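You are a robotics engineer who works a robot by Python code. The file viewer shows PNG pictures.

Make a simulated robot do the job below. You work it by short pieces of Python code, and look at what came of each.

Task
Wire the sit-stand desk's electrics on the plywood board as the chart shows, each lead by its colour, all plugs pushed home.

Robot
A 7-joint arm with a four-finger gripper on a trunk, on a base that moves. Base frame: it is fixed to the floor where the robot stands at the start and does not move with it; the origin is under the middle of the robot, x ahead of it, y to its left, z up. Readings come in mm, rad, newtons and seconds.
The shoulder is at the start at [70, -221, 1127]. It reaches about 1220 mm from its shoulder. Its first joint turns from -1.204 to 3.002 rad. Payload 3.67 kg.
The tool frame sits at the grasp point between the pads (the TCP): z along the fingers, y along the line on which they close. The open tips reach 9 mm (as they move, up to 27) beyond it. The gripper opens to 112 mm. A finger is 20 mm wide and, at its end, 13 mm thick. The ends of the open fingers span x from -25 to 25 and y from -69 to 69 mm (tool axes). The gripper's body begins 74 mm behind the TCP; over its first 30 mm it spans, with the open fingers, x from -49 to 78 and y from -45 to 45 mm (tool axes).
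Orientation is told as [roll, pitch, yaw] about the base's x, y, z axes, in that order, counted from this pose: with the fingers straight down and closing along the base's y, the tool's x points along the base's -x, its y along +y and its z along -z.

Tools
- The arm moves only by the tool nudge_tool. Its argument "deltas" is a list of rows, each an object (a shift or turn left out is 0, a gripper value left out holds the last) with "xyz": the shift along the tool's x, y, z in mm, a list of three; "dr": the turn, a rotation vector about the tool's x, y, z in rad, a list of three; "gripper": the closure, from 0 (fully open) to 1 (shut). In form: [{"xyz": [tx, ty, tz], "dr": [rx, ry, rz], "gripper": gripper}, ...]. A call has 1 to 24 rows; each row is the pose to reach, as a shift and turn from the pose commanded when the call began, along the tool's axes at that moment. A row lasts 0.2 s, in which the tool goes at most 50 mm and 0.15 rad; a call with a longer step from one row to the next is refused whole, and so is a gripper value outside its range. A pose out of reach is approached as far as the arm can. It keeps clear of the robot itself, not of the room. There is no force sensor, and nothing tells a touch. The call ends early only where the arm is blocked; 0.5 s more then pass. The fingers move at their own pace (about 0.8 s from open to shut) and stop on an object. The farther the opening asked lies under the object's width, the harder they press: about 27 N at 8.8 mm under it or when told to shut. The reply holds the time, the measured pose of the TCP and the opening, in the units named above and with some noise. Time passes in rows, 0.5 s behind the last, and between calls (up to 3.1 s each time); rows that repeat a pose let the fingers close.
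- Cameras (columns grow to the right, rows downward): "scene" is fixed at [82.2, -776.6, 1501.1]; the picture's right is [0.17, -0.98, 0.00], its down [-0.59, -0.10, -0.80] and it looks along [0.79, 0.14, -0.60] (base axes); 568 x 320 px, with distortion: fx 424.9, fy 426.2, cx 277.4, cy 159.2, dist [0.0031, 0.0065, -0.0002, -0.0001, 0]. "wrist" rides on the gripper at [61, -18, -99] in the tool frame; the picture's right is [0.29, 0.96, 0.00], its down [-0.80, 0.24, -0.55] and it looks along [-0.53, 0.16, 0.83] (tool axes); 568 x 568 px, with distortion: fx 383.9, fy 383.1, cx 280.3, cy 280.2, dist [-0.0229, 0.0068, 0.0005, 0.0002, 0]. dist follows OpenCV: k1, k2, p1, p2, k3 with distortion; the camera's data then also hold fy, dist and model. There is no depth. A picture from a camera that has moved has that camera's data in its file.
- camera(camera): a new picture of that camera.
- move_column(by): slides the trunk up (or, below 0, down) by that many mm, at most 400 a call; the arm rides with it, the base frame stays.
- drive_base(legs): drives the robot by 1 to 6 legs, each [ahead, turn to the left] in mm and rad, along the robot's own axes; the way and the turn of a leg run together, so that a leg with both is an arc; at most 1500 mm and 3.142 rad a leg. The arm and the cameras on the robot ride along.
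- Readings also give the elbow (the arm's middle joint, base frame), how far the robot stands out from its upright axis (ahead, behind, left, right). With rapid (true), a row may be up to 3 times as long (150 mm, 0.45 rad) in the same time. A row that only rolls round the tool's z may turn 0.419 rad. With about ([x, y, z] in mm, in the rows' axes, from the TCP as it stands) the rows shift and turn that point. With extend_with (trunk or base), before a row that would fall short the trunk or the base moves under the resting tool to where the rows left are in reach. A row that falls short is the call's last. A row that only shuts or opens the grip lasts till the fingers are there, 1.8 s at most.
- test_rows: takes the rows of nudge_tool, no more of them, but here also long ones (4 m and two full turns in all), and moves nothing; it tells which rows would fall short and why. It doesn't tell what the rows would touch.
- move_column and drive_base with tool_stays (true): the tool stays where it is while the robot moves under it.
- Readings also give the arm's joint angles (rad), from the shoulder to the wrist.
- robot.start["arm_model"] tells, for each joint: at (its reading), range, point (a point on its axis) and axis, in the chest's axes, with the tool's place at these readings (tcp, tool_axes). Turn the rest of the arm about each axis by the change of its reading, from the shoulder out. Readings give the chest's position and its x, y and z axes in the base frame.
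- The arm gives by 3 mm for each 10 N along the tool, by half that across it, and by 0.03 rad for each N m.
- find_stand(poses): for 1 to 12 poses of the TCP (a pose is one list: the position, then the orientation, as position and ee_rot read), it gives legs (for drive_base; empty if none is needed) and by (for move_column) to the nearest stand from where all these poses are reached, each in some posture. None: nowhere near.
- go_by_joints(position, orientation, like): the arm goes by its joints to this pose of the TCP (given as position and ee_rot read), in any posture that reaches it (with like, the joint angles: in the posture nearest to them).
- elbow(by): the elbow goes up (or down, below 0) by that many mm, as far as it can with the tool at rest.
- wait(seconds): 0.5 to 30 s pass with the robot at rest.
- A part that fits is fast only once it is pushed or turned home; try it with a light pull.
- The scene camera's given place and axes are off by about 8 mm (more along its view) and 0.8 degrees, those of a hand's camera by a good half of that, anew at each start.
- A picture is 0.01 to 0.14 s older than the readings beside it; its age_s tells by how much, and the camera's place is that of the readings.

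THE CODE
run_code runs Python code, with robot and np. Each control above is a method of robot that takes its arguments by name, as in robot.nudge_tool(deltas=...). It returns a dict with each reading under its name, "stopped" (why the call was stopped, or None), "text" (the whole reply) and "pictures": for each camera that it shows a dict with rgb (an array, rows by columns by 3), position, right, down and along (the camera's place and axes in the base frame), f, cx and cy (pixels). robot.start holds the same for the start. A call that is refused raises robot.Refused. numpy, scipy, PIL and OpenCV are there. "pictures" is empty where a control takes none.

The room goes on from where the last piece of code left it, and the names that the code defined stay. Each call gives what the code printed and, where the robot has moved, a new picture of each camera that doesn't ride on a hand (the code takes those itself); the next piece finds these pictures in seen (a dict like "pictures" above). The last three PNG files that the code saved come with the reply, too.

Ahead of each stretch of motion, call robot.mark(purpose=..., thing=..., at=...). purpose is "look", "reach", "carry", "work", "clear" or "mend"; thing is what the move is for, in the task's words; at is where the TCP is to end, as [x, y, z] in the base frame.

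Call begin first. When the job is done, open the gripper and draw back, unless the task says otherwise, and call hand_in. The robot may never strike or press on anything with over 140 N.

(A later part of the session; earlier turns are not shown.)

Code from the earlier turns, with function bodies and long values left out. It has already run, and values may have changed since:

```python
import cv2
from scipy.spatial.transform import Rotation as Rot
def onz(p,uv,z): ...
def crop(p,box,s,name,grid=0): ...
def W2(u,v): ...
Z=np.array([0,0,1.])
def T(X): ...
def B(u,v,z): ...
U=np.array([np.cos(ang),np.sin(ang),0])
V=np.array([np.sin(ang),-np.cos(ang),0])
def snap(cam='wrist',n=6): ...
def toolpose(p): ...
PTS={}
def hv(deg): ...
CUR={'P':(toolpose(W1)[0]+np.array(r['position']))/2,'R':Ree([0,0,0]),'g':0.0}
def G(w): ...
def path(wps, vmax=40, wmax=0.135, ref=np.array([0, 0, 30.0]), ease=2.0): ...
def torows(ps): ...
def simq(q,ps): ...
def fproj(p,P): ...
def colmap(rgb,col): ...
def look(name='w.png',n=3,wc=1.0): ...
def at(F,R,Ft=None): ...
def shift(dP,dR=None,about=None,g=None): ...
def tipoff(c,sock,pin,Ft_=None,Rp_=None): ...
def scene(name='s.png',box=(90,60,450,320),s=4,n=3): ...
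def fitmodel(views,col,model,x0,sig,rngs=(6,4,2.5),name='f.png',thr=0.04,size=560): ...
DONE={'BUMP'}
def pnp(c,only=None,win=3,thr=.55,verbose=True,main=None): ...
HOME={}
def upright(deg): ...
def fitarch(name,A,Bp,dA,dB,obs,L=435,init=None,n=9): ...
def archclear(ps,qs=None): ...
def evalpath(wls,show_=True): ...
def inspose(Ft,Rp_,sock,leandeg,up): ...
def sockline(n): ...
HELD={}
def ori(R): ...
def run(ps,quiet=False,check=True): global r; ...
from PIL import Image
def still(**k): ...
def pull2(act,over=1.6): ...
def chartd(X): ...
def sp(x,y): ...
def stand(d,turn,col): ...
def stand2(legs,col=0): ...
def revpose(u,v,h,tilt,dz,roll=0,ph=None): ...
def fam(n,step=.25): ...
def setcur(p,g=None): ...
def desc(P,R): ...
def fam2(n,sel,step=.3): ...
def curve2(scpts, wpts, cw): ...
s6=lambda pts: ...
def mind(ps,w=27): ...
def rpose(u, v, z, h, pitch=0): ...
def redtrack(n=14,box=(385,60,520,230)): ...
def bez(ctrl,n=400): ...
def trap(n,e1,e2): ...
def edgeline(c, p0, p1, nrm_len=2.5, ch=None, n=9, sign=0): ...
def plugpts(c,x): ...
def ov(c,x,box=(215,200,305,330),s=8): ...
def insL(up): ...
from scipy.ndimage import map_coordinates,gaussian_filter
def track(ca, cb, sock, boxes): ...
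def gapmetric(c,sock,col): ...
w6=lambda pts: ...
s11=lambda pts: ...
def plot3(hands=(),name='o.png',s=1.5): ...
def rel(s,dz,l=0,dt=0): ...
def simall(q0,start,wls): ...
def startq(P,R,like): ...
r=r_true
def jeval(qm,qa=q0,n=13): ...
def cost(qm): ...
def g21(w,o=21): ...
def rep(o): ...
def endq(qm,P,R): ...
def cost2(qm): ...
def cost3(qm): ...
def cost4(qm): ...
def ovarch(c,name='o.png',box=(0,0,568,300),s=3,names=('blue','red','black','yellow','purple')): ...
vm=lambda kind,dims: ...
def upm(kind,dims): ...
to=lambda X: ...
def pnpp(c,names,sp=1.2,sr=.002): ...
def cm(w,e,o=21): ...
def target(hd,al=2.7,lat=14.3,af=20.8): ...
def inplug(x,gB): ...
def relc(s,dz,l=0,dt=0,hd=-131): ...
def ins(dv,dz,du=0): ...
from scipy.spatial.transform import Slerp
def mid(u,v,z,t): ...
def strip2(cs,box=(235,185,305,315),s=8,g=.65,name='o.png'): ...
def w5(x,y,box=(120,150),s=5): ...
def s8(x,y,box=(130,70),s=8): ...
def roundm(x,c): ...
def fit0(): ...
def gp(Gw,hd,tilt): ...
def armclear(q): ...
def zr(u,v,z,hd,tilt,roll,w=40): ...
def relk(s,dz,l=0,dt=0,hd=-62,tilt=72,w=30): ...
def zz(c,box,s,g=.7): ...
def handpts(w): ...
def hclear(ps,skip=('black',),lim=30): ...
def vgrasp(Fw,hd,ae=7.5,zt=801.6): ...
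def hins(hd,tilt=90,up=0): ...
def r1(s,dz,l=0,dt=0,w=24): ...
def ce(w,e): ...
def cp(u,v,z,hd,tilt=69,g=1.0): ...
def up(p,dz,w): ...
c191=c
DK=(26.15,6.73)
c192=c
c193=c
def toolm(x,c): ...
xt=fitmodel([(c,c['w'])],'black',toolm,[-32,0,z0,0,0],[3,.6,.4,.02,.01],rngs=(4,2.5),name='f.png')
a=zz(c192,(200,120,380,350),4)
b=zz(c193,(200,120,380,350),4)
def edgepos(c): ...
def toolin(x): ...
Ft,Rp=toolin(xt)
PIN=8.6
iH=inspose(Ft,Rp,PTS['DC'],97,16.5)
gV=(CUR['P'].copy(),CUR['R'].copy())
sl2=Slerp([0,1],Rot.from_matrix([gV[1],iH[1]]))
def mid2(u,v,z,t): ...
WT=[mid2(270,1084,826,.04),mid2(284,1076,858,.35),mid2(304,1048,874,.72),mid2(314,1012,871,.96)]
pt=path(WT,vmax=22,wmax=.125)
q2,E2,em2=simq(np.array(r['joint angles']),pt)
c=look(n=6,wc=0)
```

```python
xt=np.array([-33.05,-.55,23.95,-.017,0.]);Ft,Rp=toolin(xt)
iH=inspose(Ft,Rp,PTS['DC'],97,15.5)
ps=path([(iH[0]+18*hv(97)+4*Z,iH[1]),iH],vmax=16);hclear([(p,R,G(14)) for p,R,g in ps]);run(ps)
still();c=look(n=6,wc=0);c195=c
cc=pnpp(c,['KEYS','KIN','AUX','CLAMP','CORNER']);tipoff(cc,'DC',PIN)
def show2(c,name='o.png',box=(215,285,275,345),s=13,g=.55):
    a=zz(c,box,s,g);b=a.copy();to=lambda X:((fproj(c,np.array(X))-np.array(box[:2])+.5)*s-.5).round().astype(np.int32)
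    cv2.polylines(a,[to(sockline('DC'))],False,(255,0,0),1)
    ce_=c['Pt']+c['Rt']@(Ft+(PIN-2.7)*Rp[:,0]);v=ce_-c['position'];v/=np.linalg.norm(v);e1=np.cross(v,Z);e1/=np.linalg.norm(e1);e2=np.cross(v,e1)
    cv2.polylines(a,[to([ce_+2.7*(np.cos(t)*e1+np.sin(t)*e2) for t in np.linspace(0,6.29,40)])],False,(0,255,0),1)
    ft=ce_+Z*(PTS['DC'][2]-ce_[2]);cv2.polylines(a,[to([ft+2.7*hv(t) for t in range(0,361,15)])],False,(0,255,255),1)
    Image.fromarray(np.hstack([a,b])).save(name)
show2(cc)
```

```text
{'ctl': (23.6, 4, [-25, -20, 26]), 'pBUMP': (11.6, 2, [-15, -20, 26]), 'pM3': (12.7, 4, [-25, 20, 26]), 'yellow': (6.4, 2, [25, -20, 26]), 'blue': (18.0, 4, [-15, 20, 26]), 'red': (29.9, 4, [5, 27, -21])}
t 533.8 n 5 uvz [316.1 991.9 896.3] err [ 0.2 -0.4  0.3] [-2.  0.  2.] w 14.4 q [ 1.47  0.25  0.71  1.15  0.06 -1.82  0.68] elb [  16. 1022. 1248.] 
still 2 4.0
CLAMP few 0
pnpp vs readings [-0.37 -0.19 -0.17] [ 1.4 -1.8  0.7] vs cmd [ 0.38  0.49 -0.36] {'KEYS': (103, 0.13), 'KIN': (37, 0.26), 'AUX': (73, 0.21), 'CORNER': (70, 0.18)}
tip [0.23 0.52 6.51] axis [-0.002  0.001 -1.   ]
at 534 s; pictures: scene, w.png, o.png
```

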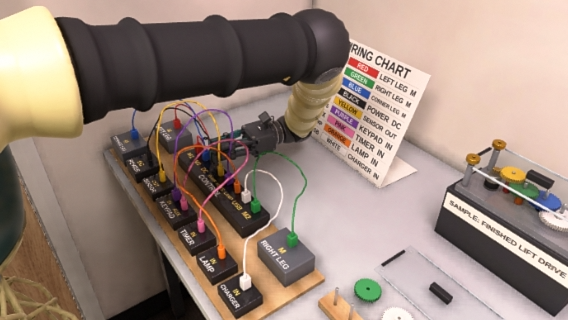

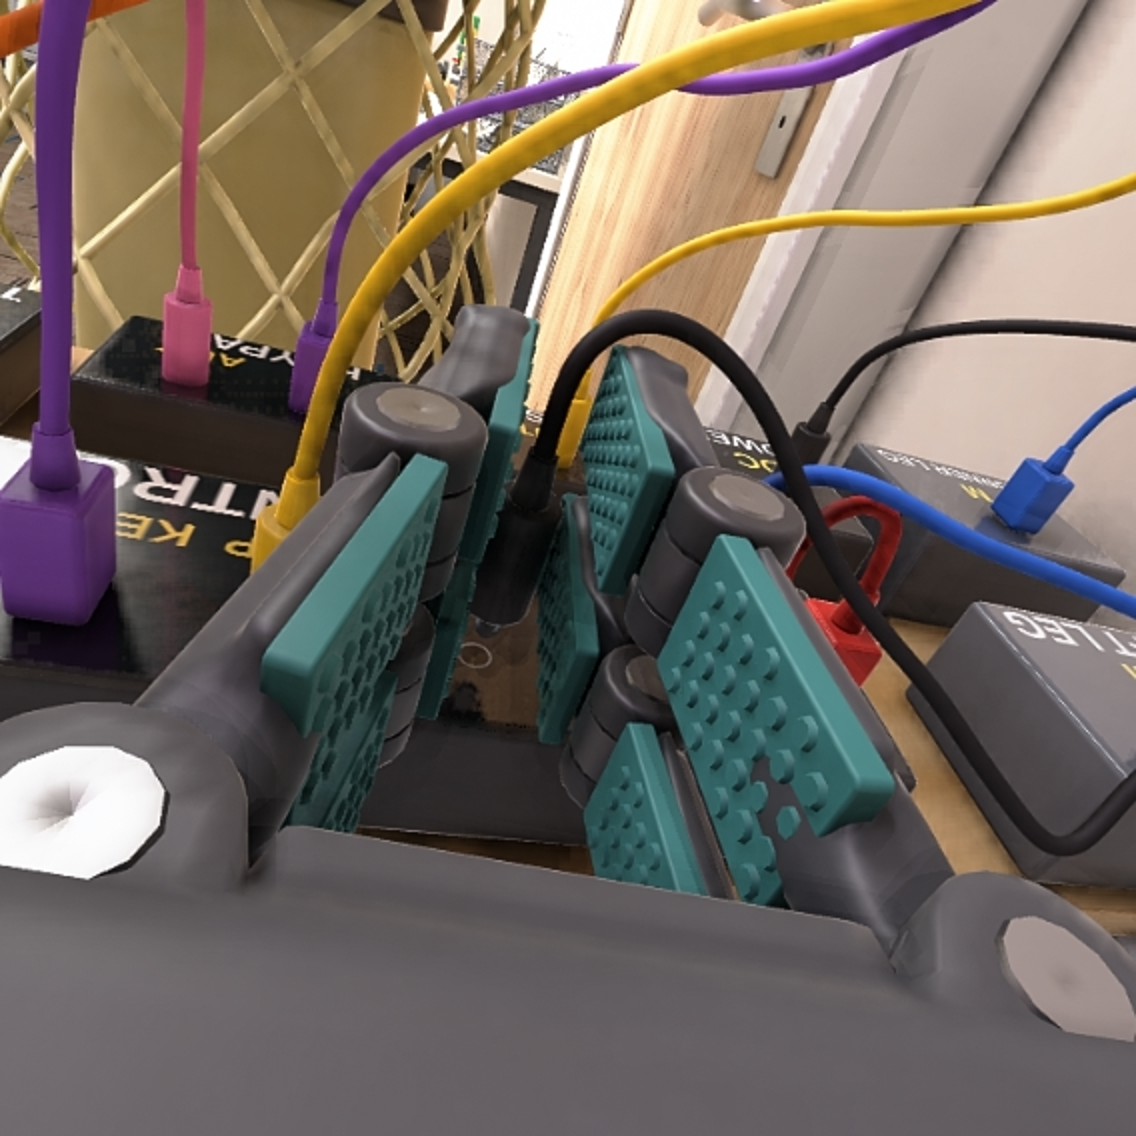

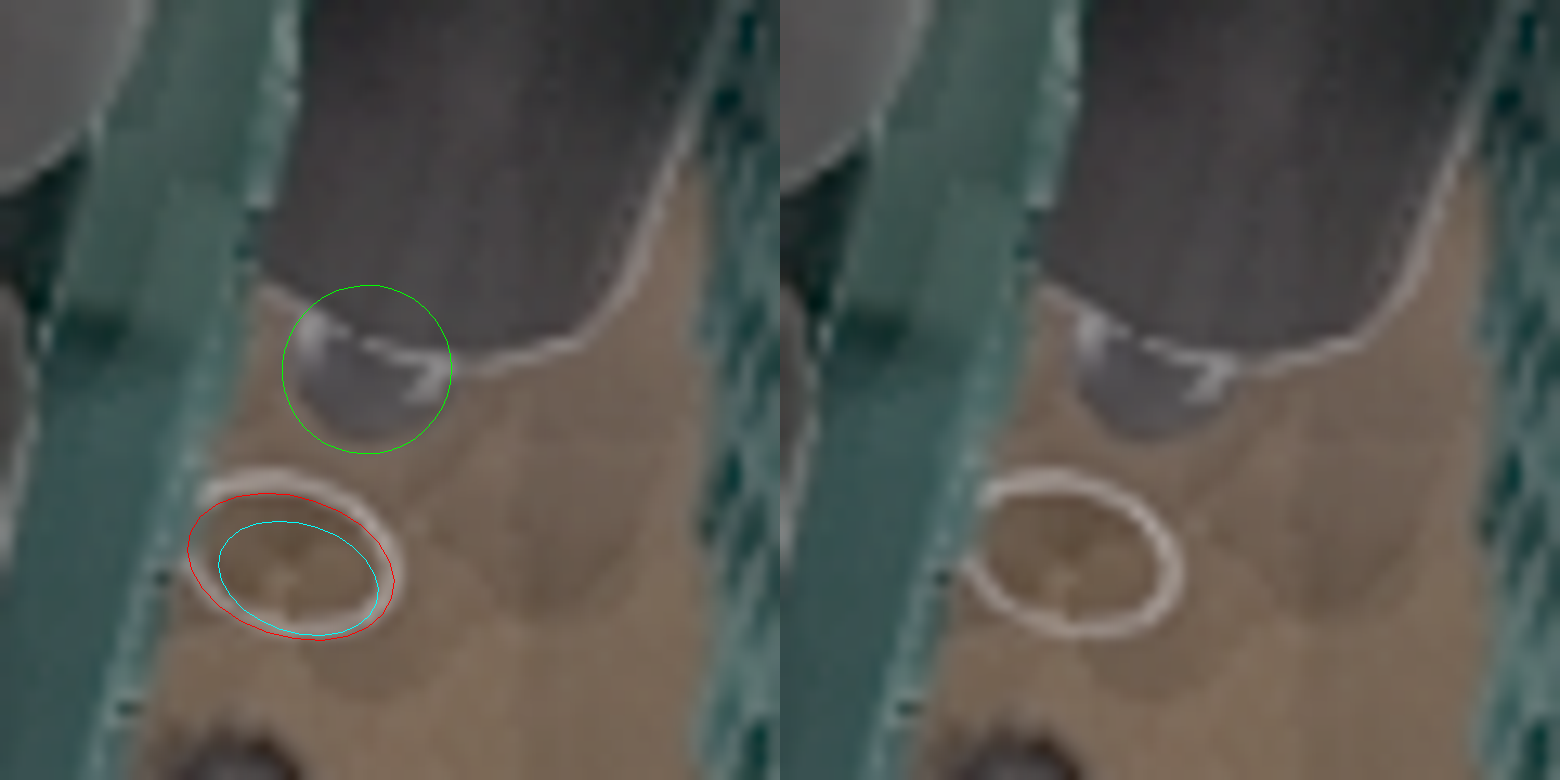

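```python
xt=np.array([-33.0,-.42,23.95,-.011,0.]);Ft,Rp=toolin(xt);PIN=8.4
cc.pop('e0',None);c2=pnp(cc,main='DC',win=3,thr=.35,only=['DC']);X,ax=tipoff(c2,'DC',PIN);show2(c2)
```

```text
pnp shift [ 0.11  0.25 -0.26] [-0.1  0.  -0. ] {'DC': [0.0, 0.0]}
tip [0.52 0.8  6.5 ] axis [ 0.004  0.002 -1.   ]
at 534 s; pictures: o.png
```

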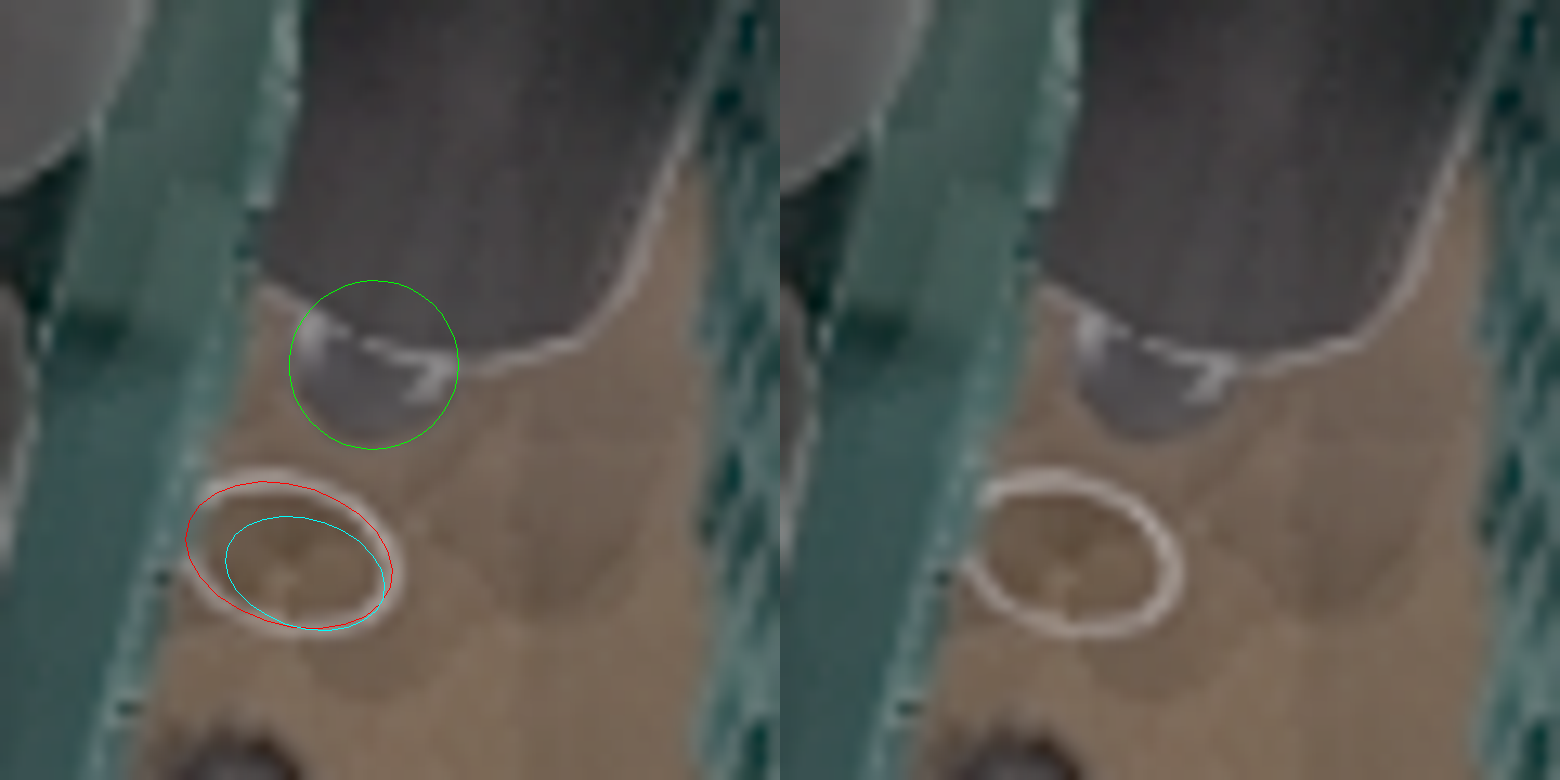

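```python
robot.mark(purpose='mend',thing='black plug pushed home in CONTROL DC',at=[float(x) for x in CUR['P']-15*Z])
dxy=-.45*U-.7*V
run([shift(dxy*.6-2.5*Z),shift(dxy-5.5*Z),shift(dxy-8*Z),shift(dxy-10*Z)])
still();c=look(None,n=6,wc=0);c196=c
cc=pnpp(c,['KEYS','KIN','AUX','CORNER']);tipoff(cc,'DC',PIN);show2(cc)
xt3=fitmodel([(c,c['w'])],'black',toolm,xt,[1,.5,.5,.02,.02],rngs=(2.5,),name=None)
```

```text
t 534.9 n 4 uvz [316.2 990.5 886.7] err [ 0.8 -1.2  0.7] [ 2. -0. -1.] w 14.4 q [ 1.45  0.25  0.71  1.13  0.05 -1.82  0.67] elb [  16. 1024. 1235.] 
still 2 4.3
pnpp vs readings [-0.22  0.7  -1.25] [ 0.7 -0.7  2. ] vs cmd [ 0.38  0.1  -0.33] {'KEYS': (91, 0.12), 'KIN': (40, 0.42), 'AUX': (76, 0.21), 'CORNER': (56, 0.17)}
tip [-0.02 -0.69 -3.12] axis [ 0.005 -0.002 -1.   ]
fit [-32.98  -0.57  24.09  -0.02   0.  ] n [60] med px 0.12
at 535 s; pictures: scene, o.png
```

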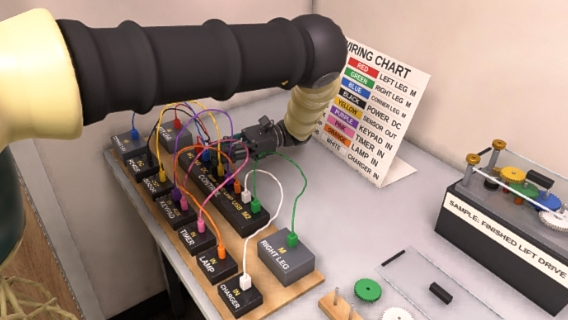

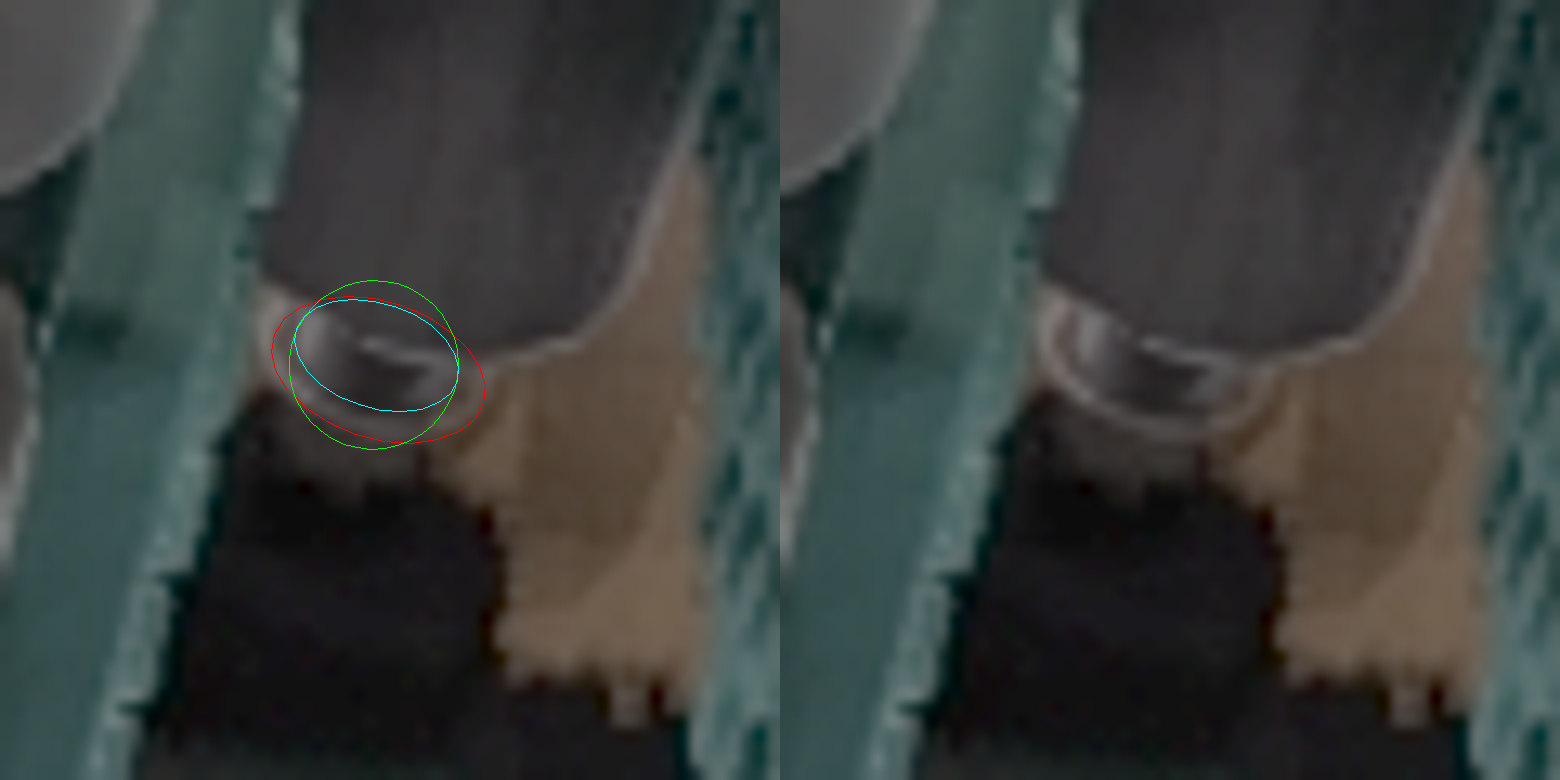

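```python
X,ax=tipoff(cc,'DC',0);HOME['z']=cc['Pt'][2]-X[2];HOME['tilt']=-.8;HOME['lat']=.3*V;D_=CUR['P'][2]-(HOME['z']-5.2);print(HOME['z'],D_)
zs=list(np.arange(2.6,D_-1,2.6))+[D_]
run([shift(-z*Z+HOME['lat']*z/D_,upright(-.8*min(1,max(0,(z-3)/(D_-3))*1.2)),Ft) for z in zs])
still();c=look(None,n=6,wc=0);c197=c
cc=pnpp(c,['KEYS','KIN','AUX','CORNER']);tipoff(cc,'DC',0);show2(cc)
xt3=fitmodel([(c,c['w'])],'black',toolm,xt,[1.5,.5,.5,.02,.02],rngs=(2.5,),name=None);tipoff(cc,'DC',0,*toolin(xt3))
strip2([c196,c197],box=(215,215,295,345),s=7,g=.55,name='o2.png')
```

```text
tip [-0.06 -0.67  5.28] axis [ 0.005 -0.002 -1.   ]
880.4419310364954 10.806324165479396
t 535.9 n 4 uvz [316.1 990.9 879.4] err [ 0.6 -0.6  3.8] [9. 4. 5.] w 14.4 q [ 1.45  0.24  0.7   1.12  0.05 -1.82  0.66] elb [  21. 1018. 1233.] 
still 0 2.6
pnpp vs readings [-0.1   0.32 -0.36] [ 0.8 -0.4 -0.8] vs cmd [ 0.3  -0.4   3.72] {'KEYS': (95, 0.12), 'KIN': (50, 0.32), 'AUX': (77, 0.23), 'CORNER': (58, 0.17)}
tip [ 0.01 -1.14 -1.28] axis [ 0.008  0.004 -1.   ]
fit [-33.17  -0.57  23.78  -0.02  -0.01] n [58] med px 0.18
tip [-0.15 -0.98 -1.46] axis [ 0.001  0.013 -1.   ]
at 536 s; pictures: scene, o.png, o2.png
```

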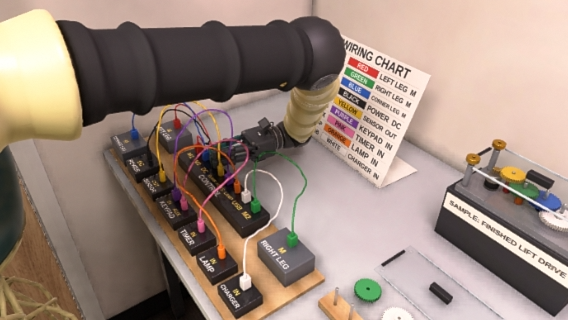

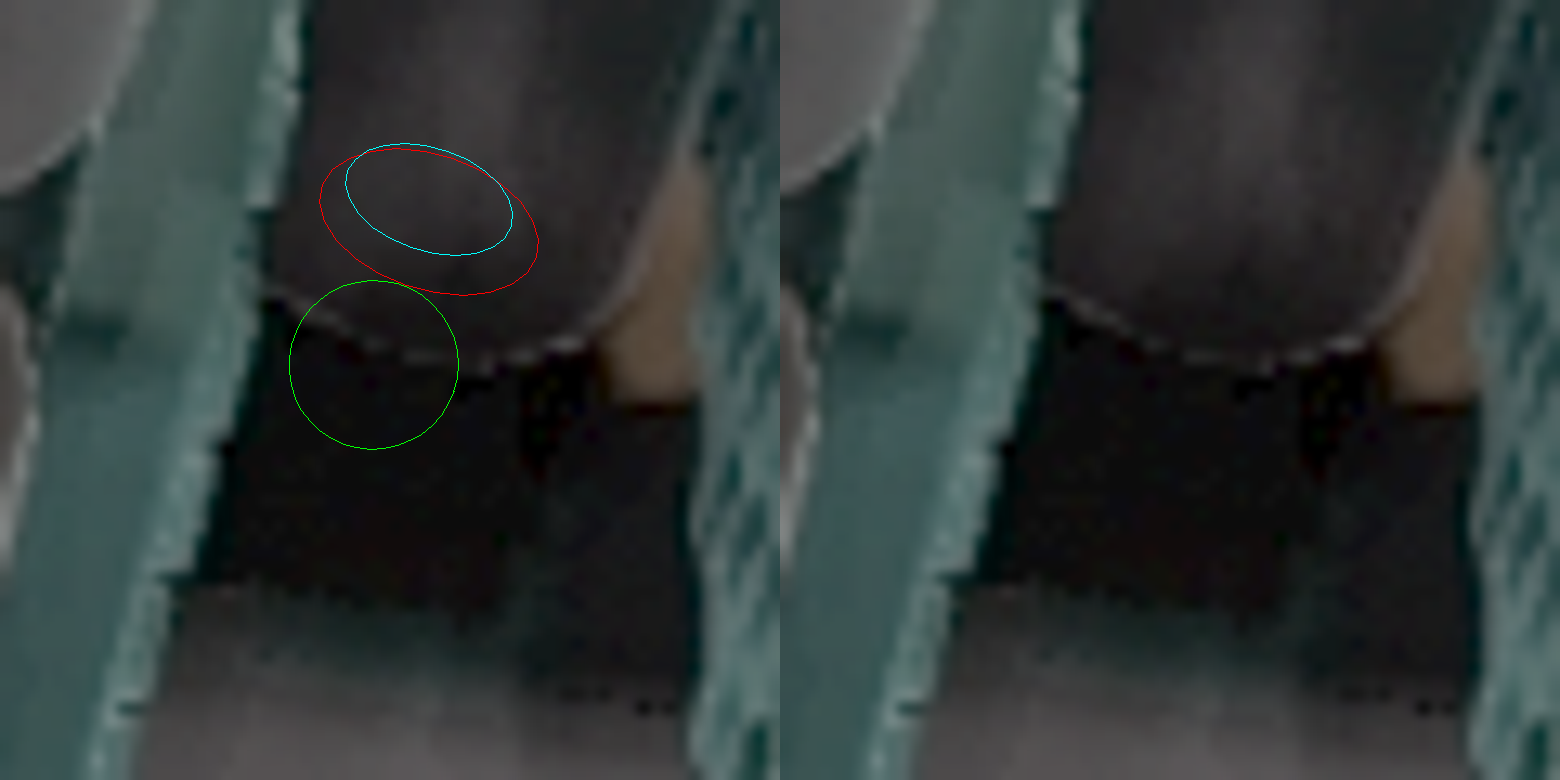

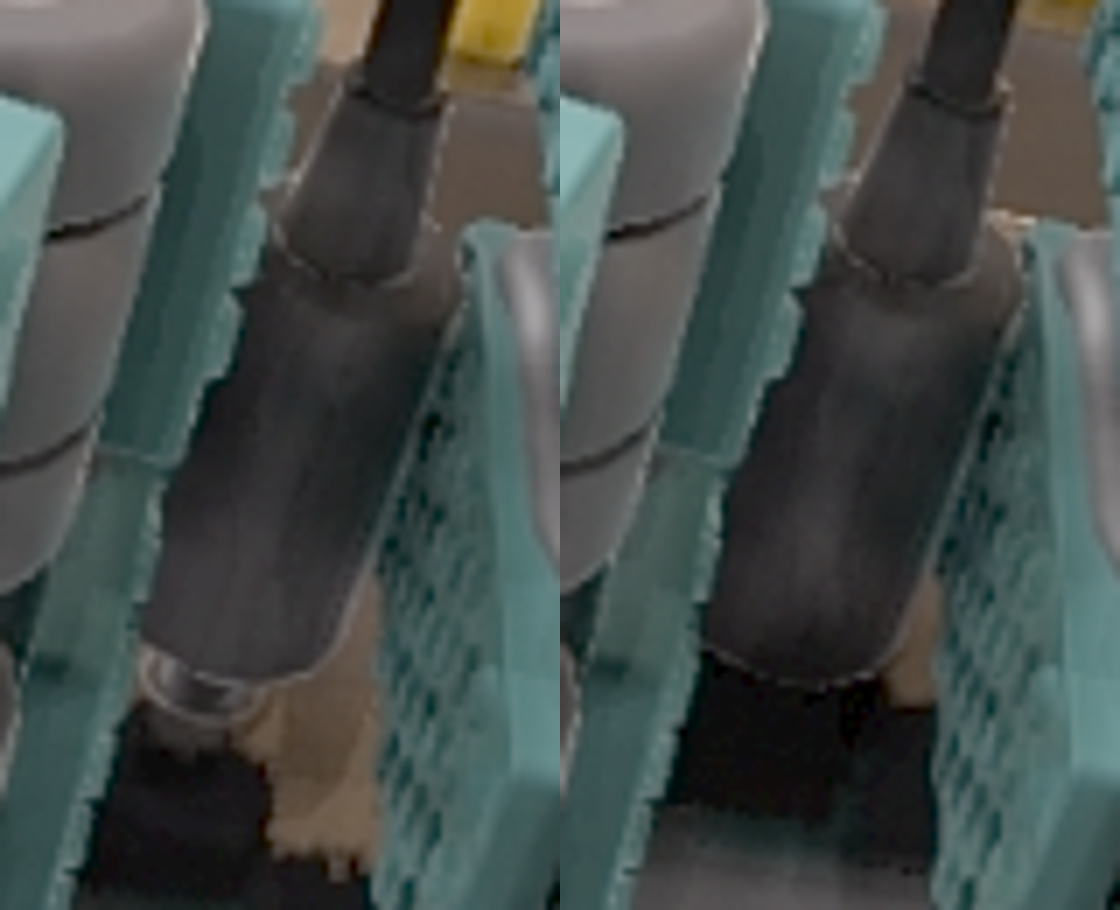

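```python
cH=cc
pull2(r['position'][2],1.2)
still();c=look(None,n=6,wc=0);c198=c
cc=pnpp(c,['KEYS','KIN','AUX','CORNER']);tipoff(cc,'DC',0)
xt3=fitmodel([(c,c['w'])],'black',toolm,xt,[1.5,.5,.5,.02,.02],rngs=(2.5,),name=None);tipoff(cc,'DC',0,*toolin(xt3))
strip2([c197,c198],box=(215,215,295,345),s=7,g=.55,name='o2.png')
crop(c['raw'],(0,0,568,568),2,'w.png')
sc198=scene('s.png',(120,60,320,210),6,5)
```

```text
t 536.6 n 2 uvz [316.  990.9 879.4] err [ 0.5 -0.7 -0.9] [-4.  6.  2.] w 14.4 q [ 1.45  0.24  0.7   1.13  0.05 -1.82  0.66] elb [  20. 1021. 1235.] 
still 0 4.4
pnpp vs readings [-0.07  0.33 -0.29] [ 0.4 -0.  -0.1] vs cmd [ 0.23 -0.55 -0.89] {'KEYS': (96, 0.12), 'KIN': (44, 0.34), 'AUX': (81, 0.26), 'CORNER': (53, 0.16)}
tip [ 0.01 -1.14 -1.18] axis [ 0.011  0.004 -1.   ]
fit [-33.2   -0.56  23.84  -0.02  -0.01] n [53] med px 0.15
tip [-0.14 -1.05 -1.39] axis [ 0.005  0.01  -1.   ]
at 537 s; pictures: scene, o2.png, w.png, s.png
```

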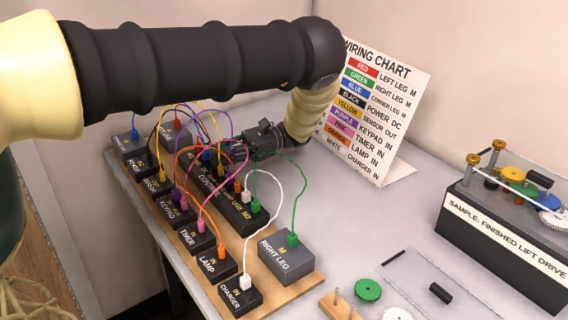

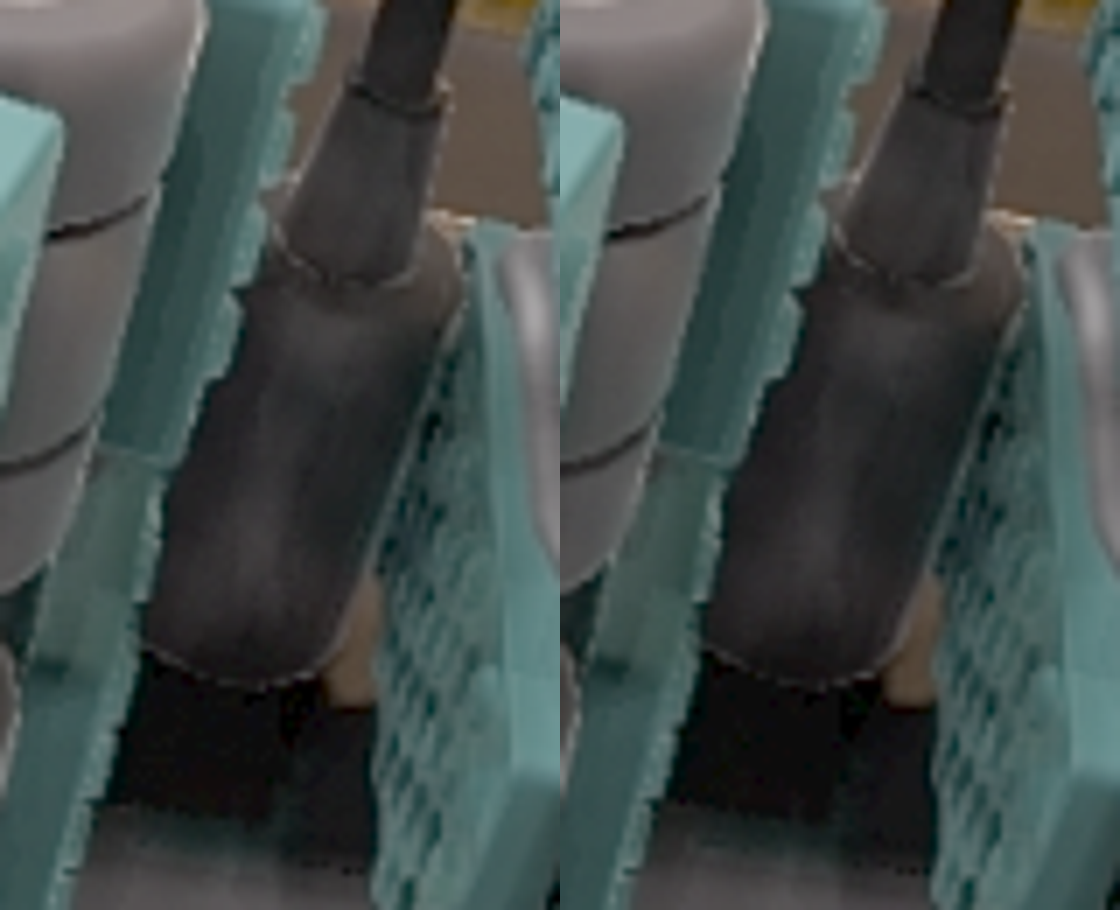

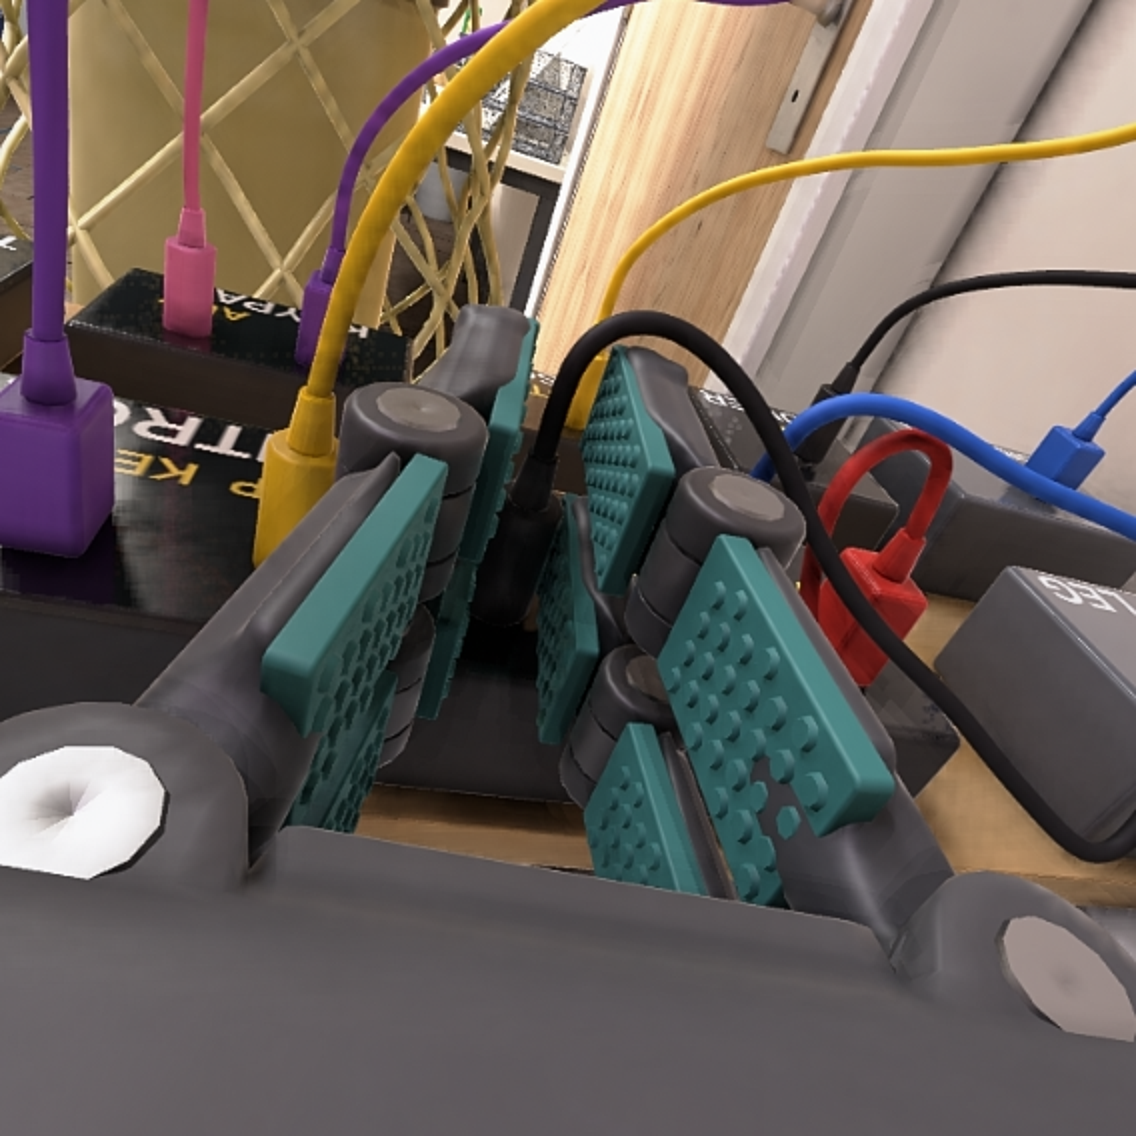

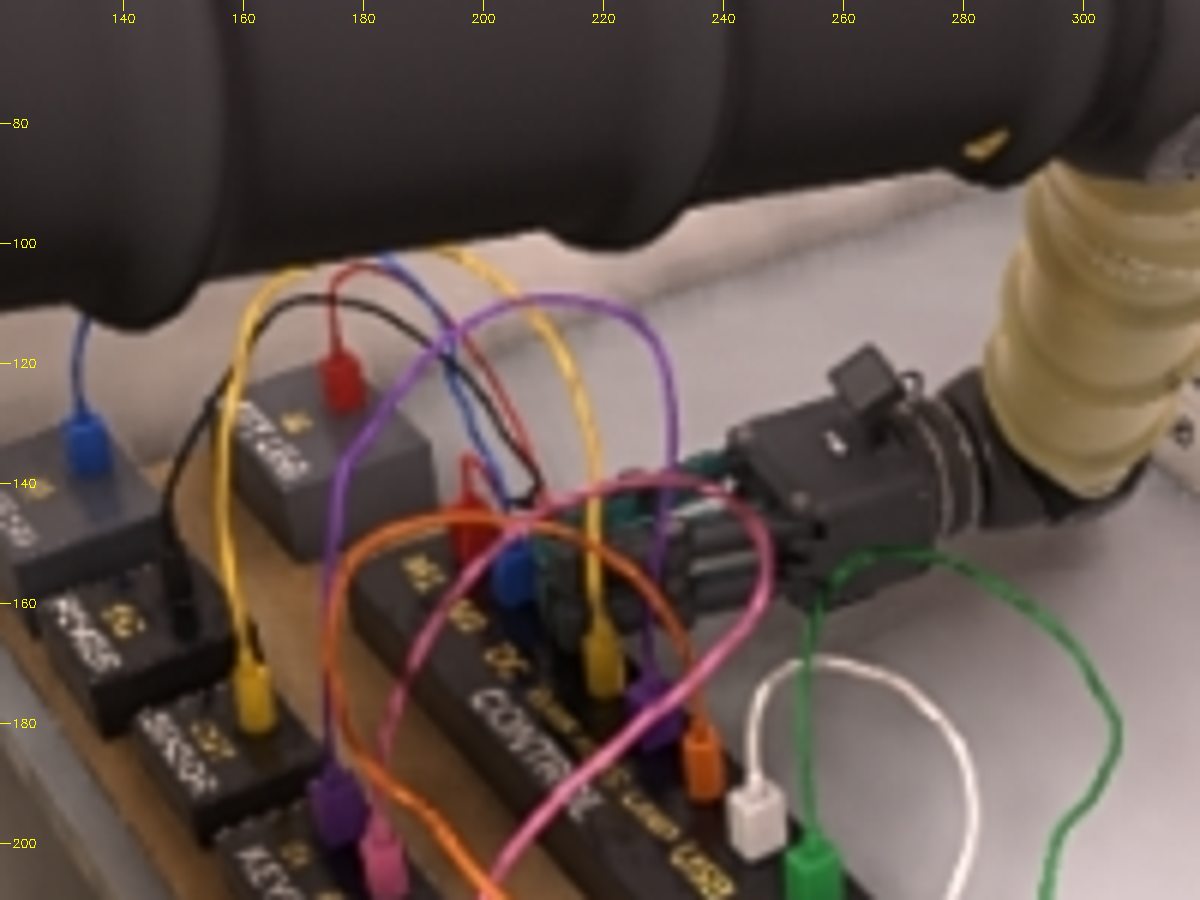

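```python
run([shift(.6*Z)])
still();c=look(None,n=6,wc=0);c199=c
cc=pnpp(c,['KEYS','KIN','AUX','CORNER']);tipoff(cc,'DC',0)
xt3=fitmodel([(c,c['w'])],'black',toolm,xt,[1.5,.5,.5,.02,.02],rngs=(2.5,),name=None);tipoff(cc,'DC',0,*toolin(xt3))
strip2([c197,c199],box=(215,215,295,345),s=7,g=.55,name='o2.png')
```

```text
t 536.9 n 1 uvz [316.  991.  879.4] err [ 0.5 -0.7 -1.5] [-3.  4.  1.] w 14.4 q [ 1.45  0.24  0.7   1.13  0.05 -1.82  0.66] elb [  20. 1021. 1235.] 
still 0 6.1
pnpp vs readings [-0.09  0.34 -0.33] [0.8 0.2 0.3] vs cmd [ 0.25 -0.5  -1.56] {'KEYS': (94, 0.11), 'KIN': (46, 0.37), 'AUX': (80, 0.27), 'CORNER': (57, 0.21)}
tip [ 0.01 -1.12 -1.23] axis [ 0.01   0.003 -1.   ]
fit [-33.16  -0.57  23.81  -0.02  -0.01] n [55] med px 0.18
tip [-0.15 -1.   -1.39] axis [ 0.004  0.01  -1.   ]
at 537 s; pictures: scene, o2.png
```

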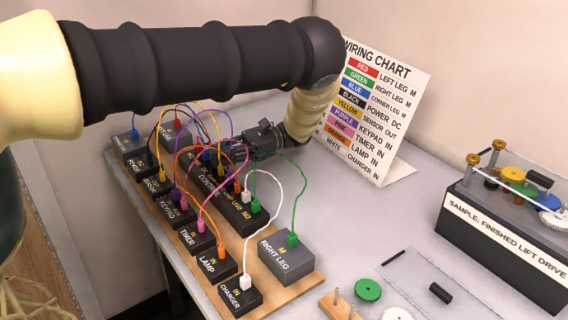

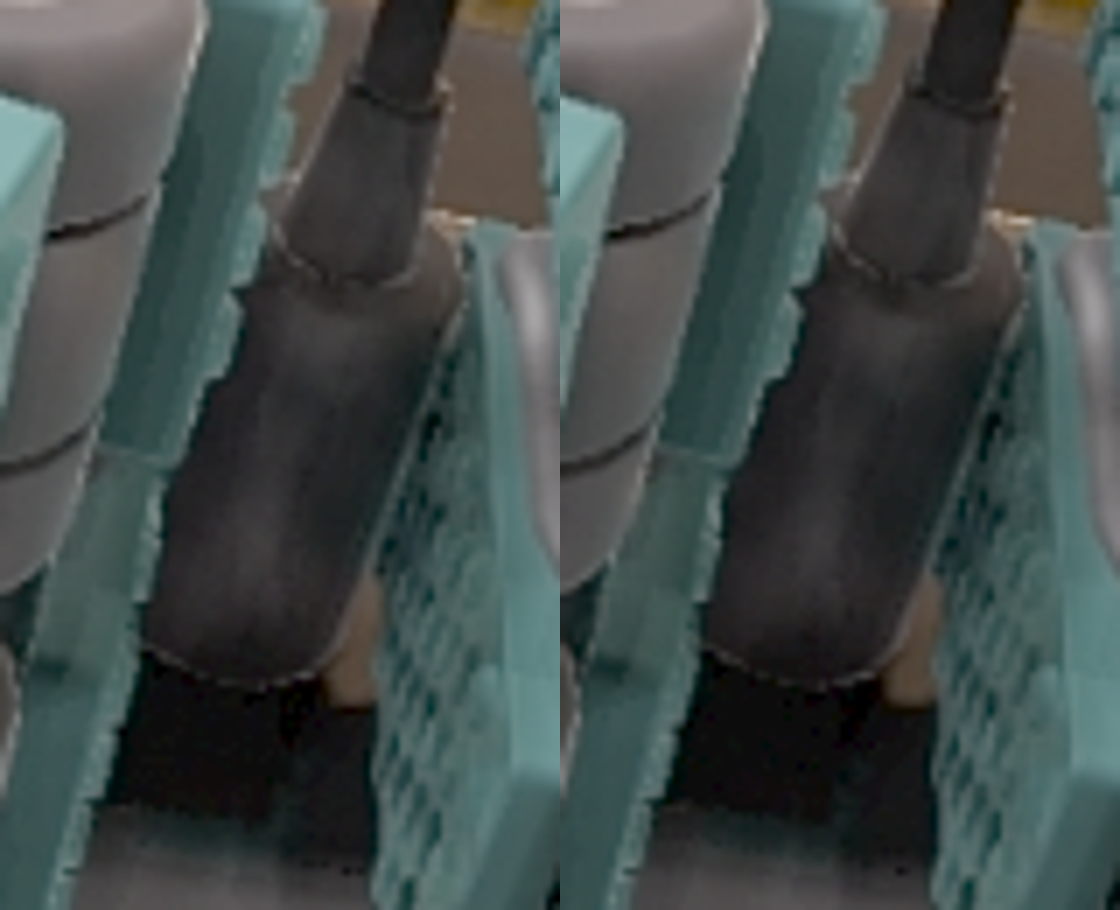

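```python
DONE.add('DC')
P0,R0=CUR['P'].copy()-2.2*Z,CUR['R'].copy();bk=hv(97)
f1=(P0+38*bk,R0,G(21))
robot.mark(purpose='clear',thing='black plug in CONTROL DC',at=[float(x) for x in f1[0]])
ps=[(P0,R0,1.0),(P0,R0,G(21))]
sv=dict(CUR);CUR['P']=P0.copy();CUR['g']=G(21);ps+=path([f1],vmax=12);CUR.update(sv)
hclear(ps);run(ps)
still();c=look(n=6,wc=0);c200=c
sc200=scene('s.png',(120,60,320,210),6,5)
```

```text
{'table': (29.3, 7, [-49, -25, -90]), 'ctl': (6.2, 4, [-25, -24, 26]), 'pBUMP': (7.5, 3, [5, -24, 20]), 'pM3': (9.7, 1, [-25, 24, 26]), 'yellow': (10.5, 3, [25, -24, 26]), 'blue': (15.2, 1, [5, 24, 26]), 'red': (27.2, 1, [25, 30, -21])}
t 539.0 n 8 uvz [ 311.6 1030.1  877.4] err [ 0.8  0.7 -1.3] [-1.  1.  5.] w 20.8 q [ 1.42  0.22  0.7   0.99  0.06 -1.92  0.66] elb [  34. 1020. 1218.] 
still 0 6.9
at 539 s; pictures: scene, w.png, s.png
```

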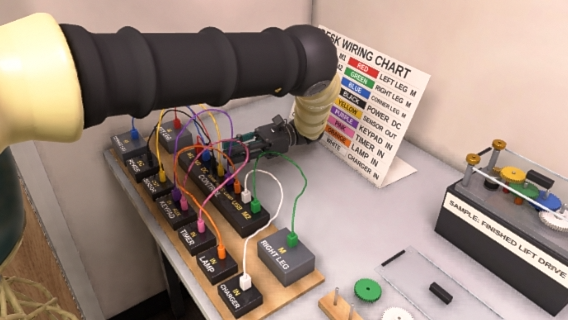

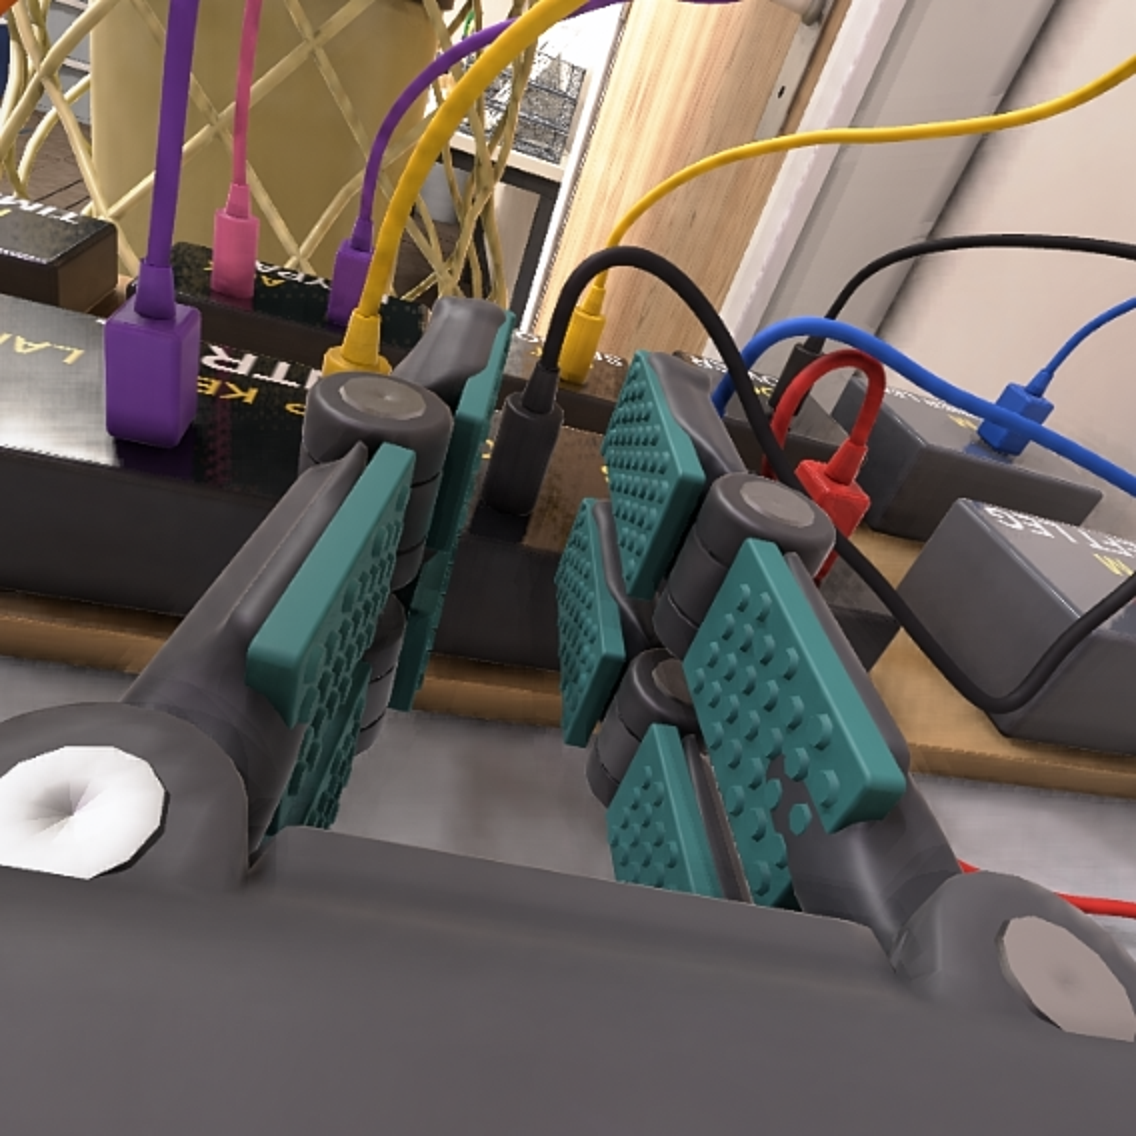

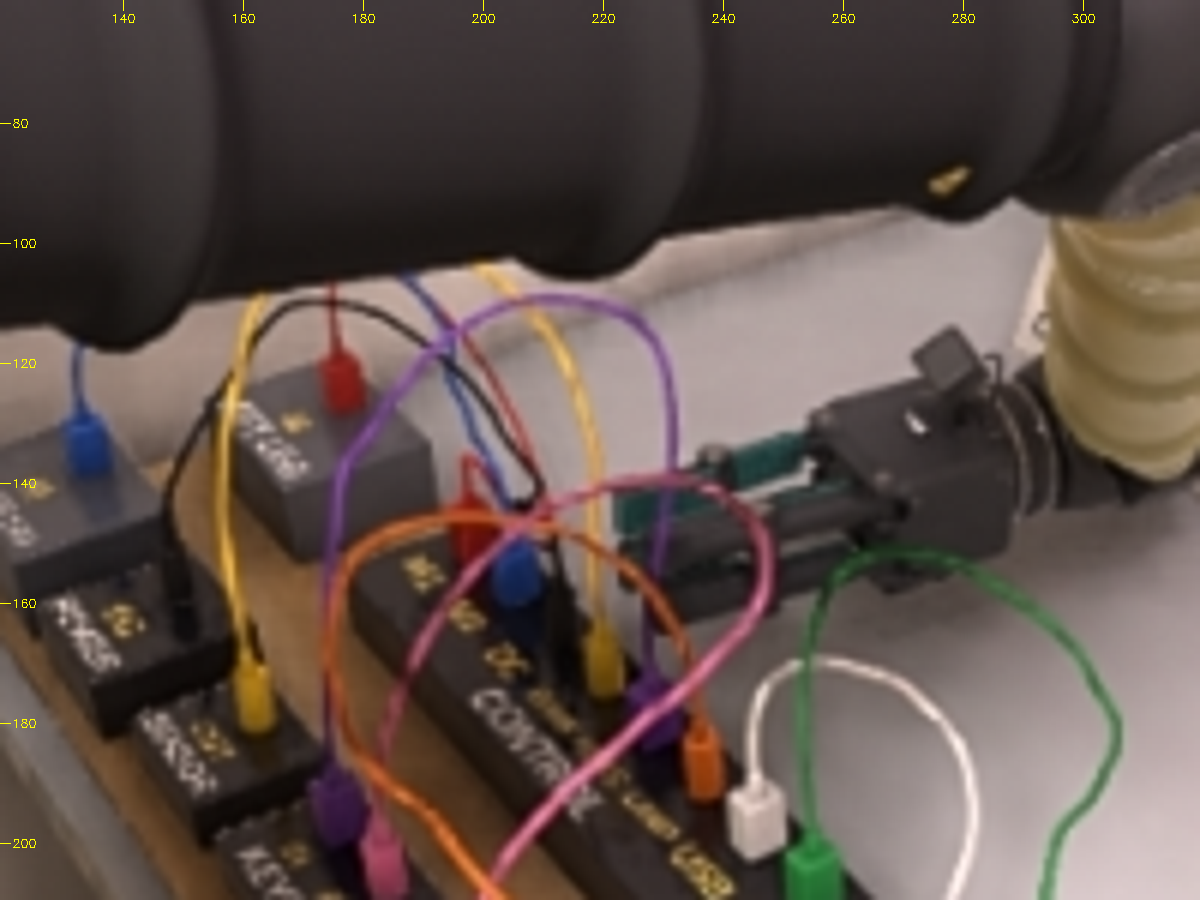

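```python
cc=pnpp(c,['KEYS','KIN','AUX','CORNER','M1']);c200c=cc
pk_s=[np.array([120+(x+.5)/6-.5,60+(y+.5)/6-.5]) for x,y in [(168,510),(185,455),(225,385),(270,322),(325,300),(390,320),(450,362),(500,425),(538,485),(520,500)]]
pk_w=[W2(*p) for p in [(555,330),(580,278),(625,255),(690,295),(740,380),(780,465),(860,565),(930,655),(998,705),(1050,660),(1120,590),(835,315),(900,255),(1000,240),(1120,250)]]
C=fitarch('black',PTS['POWER']+36*Z,PTS['DC']+36*Z,Z,Z,[(sc200,pk_s),(cc,pk_w)],L=435,init=[B(*p) for p in [(470,870,925),(510,920,935),(510,980,905),(460,1020,850),(400,1005,885),(350,985,925),(322,970,920)]],n=11)
W1=[zr(311,1034,889,-83,82,0,30),zr(305,1072,925,-86,67,0,80)]
W2_=[zr(300,1098,990,-88,52,0,112),zr(298,1100,1090,-90,42,0,112)]
ps,qs=evalpath([W1,W2_]);hclear(ps,skip=(),lim=45);print([armclear(q)[0] for q in qs])
```

```text
pnpp vs readings [ 0.87  0.07 -0.21] [ 1.3 -2.6  0.3] vs cmd [ 0.78  1.16 -1.33] {'KEYS': (124, 0.18), 'KIN': (39, 0.49), 'AUX': (65, 0.39), 'CORNER': (55, 0.26), 'M1': (36, 0.19)}
black [[444.0, 849.0, 882.0], [449.0, 867.0, 916.0], [463.0, 902.0, 937.0], [477.0, 941.0, 940.0], [477.0, 979.0, 923.0], [460.0, 1002.0, 892.0], [432.0, 1023.0, 870.0], [399.0, 1043.0, 870.0], [363.0, 1044.0, 886.0], [335.0, 1022.0, 908.0], [321.0, 989.0, 914.0], [319.0, 969.0, 888.0]] cost 210.9
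rows 13 clear {'table': (33.1, 0), 'ctl': (21.7, 0), 'pBUMP': (30.5, 0), 'pDC': (31.3, 0), 'pM3': (39.1, 0), 'chart': (16.6, 2)}
arches {'yellow': (33, 0, 'fingers'), 'black': (-2, 0, 'fingers'), 'red': (27, 0, 'fingers')}
margins [0.93 0.62 1.87 0.94 2.59 0.09 2.29] j6min 1.49 dq 0.10 err 0.000 elbow u -8.0 34.0 zmin 1223.0 end [ 2.04  0.28  0.61  1.37 -0.27 -1.49  0.71]
{'table': (33.7, 0, [-49, -25, -90]), 'board': (44.1, 0, [-25, -24, 26]), 'ctl': (21.1, 0, [-25, -24, 26]), 'pBUMP': (29.5, 0, [5, -24, 26]), 'pM3': (38.1, 0, [5, 24, 26]), 'yellow': (33.5, 0, [25, -24, 26]), 'black': (0.8, 0, [25, 24, 15]), 'red': (32.2, 0, [25, 24, 26])}
[16, 10, 9, 13, 21, 25, 29, 43, 70, 106, 146, 177, 188]
at 539 s; pictures: none, as the robot has not moved
```

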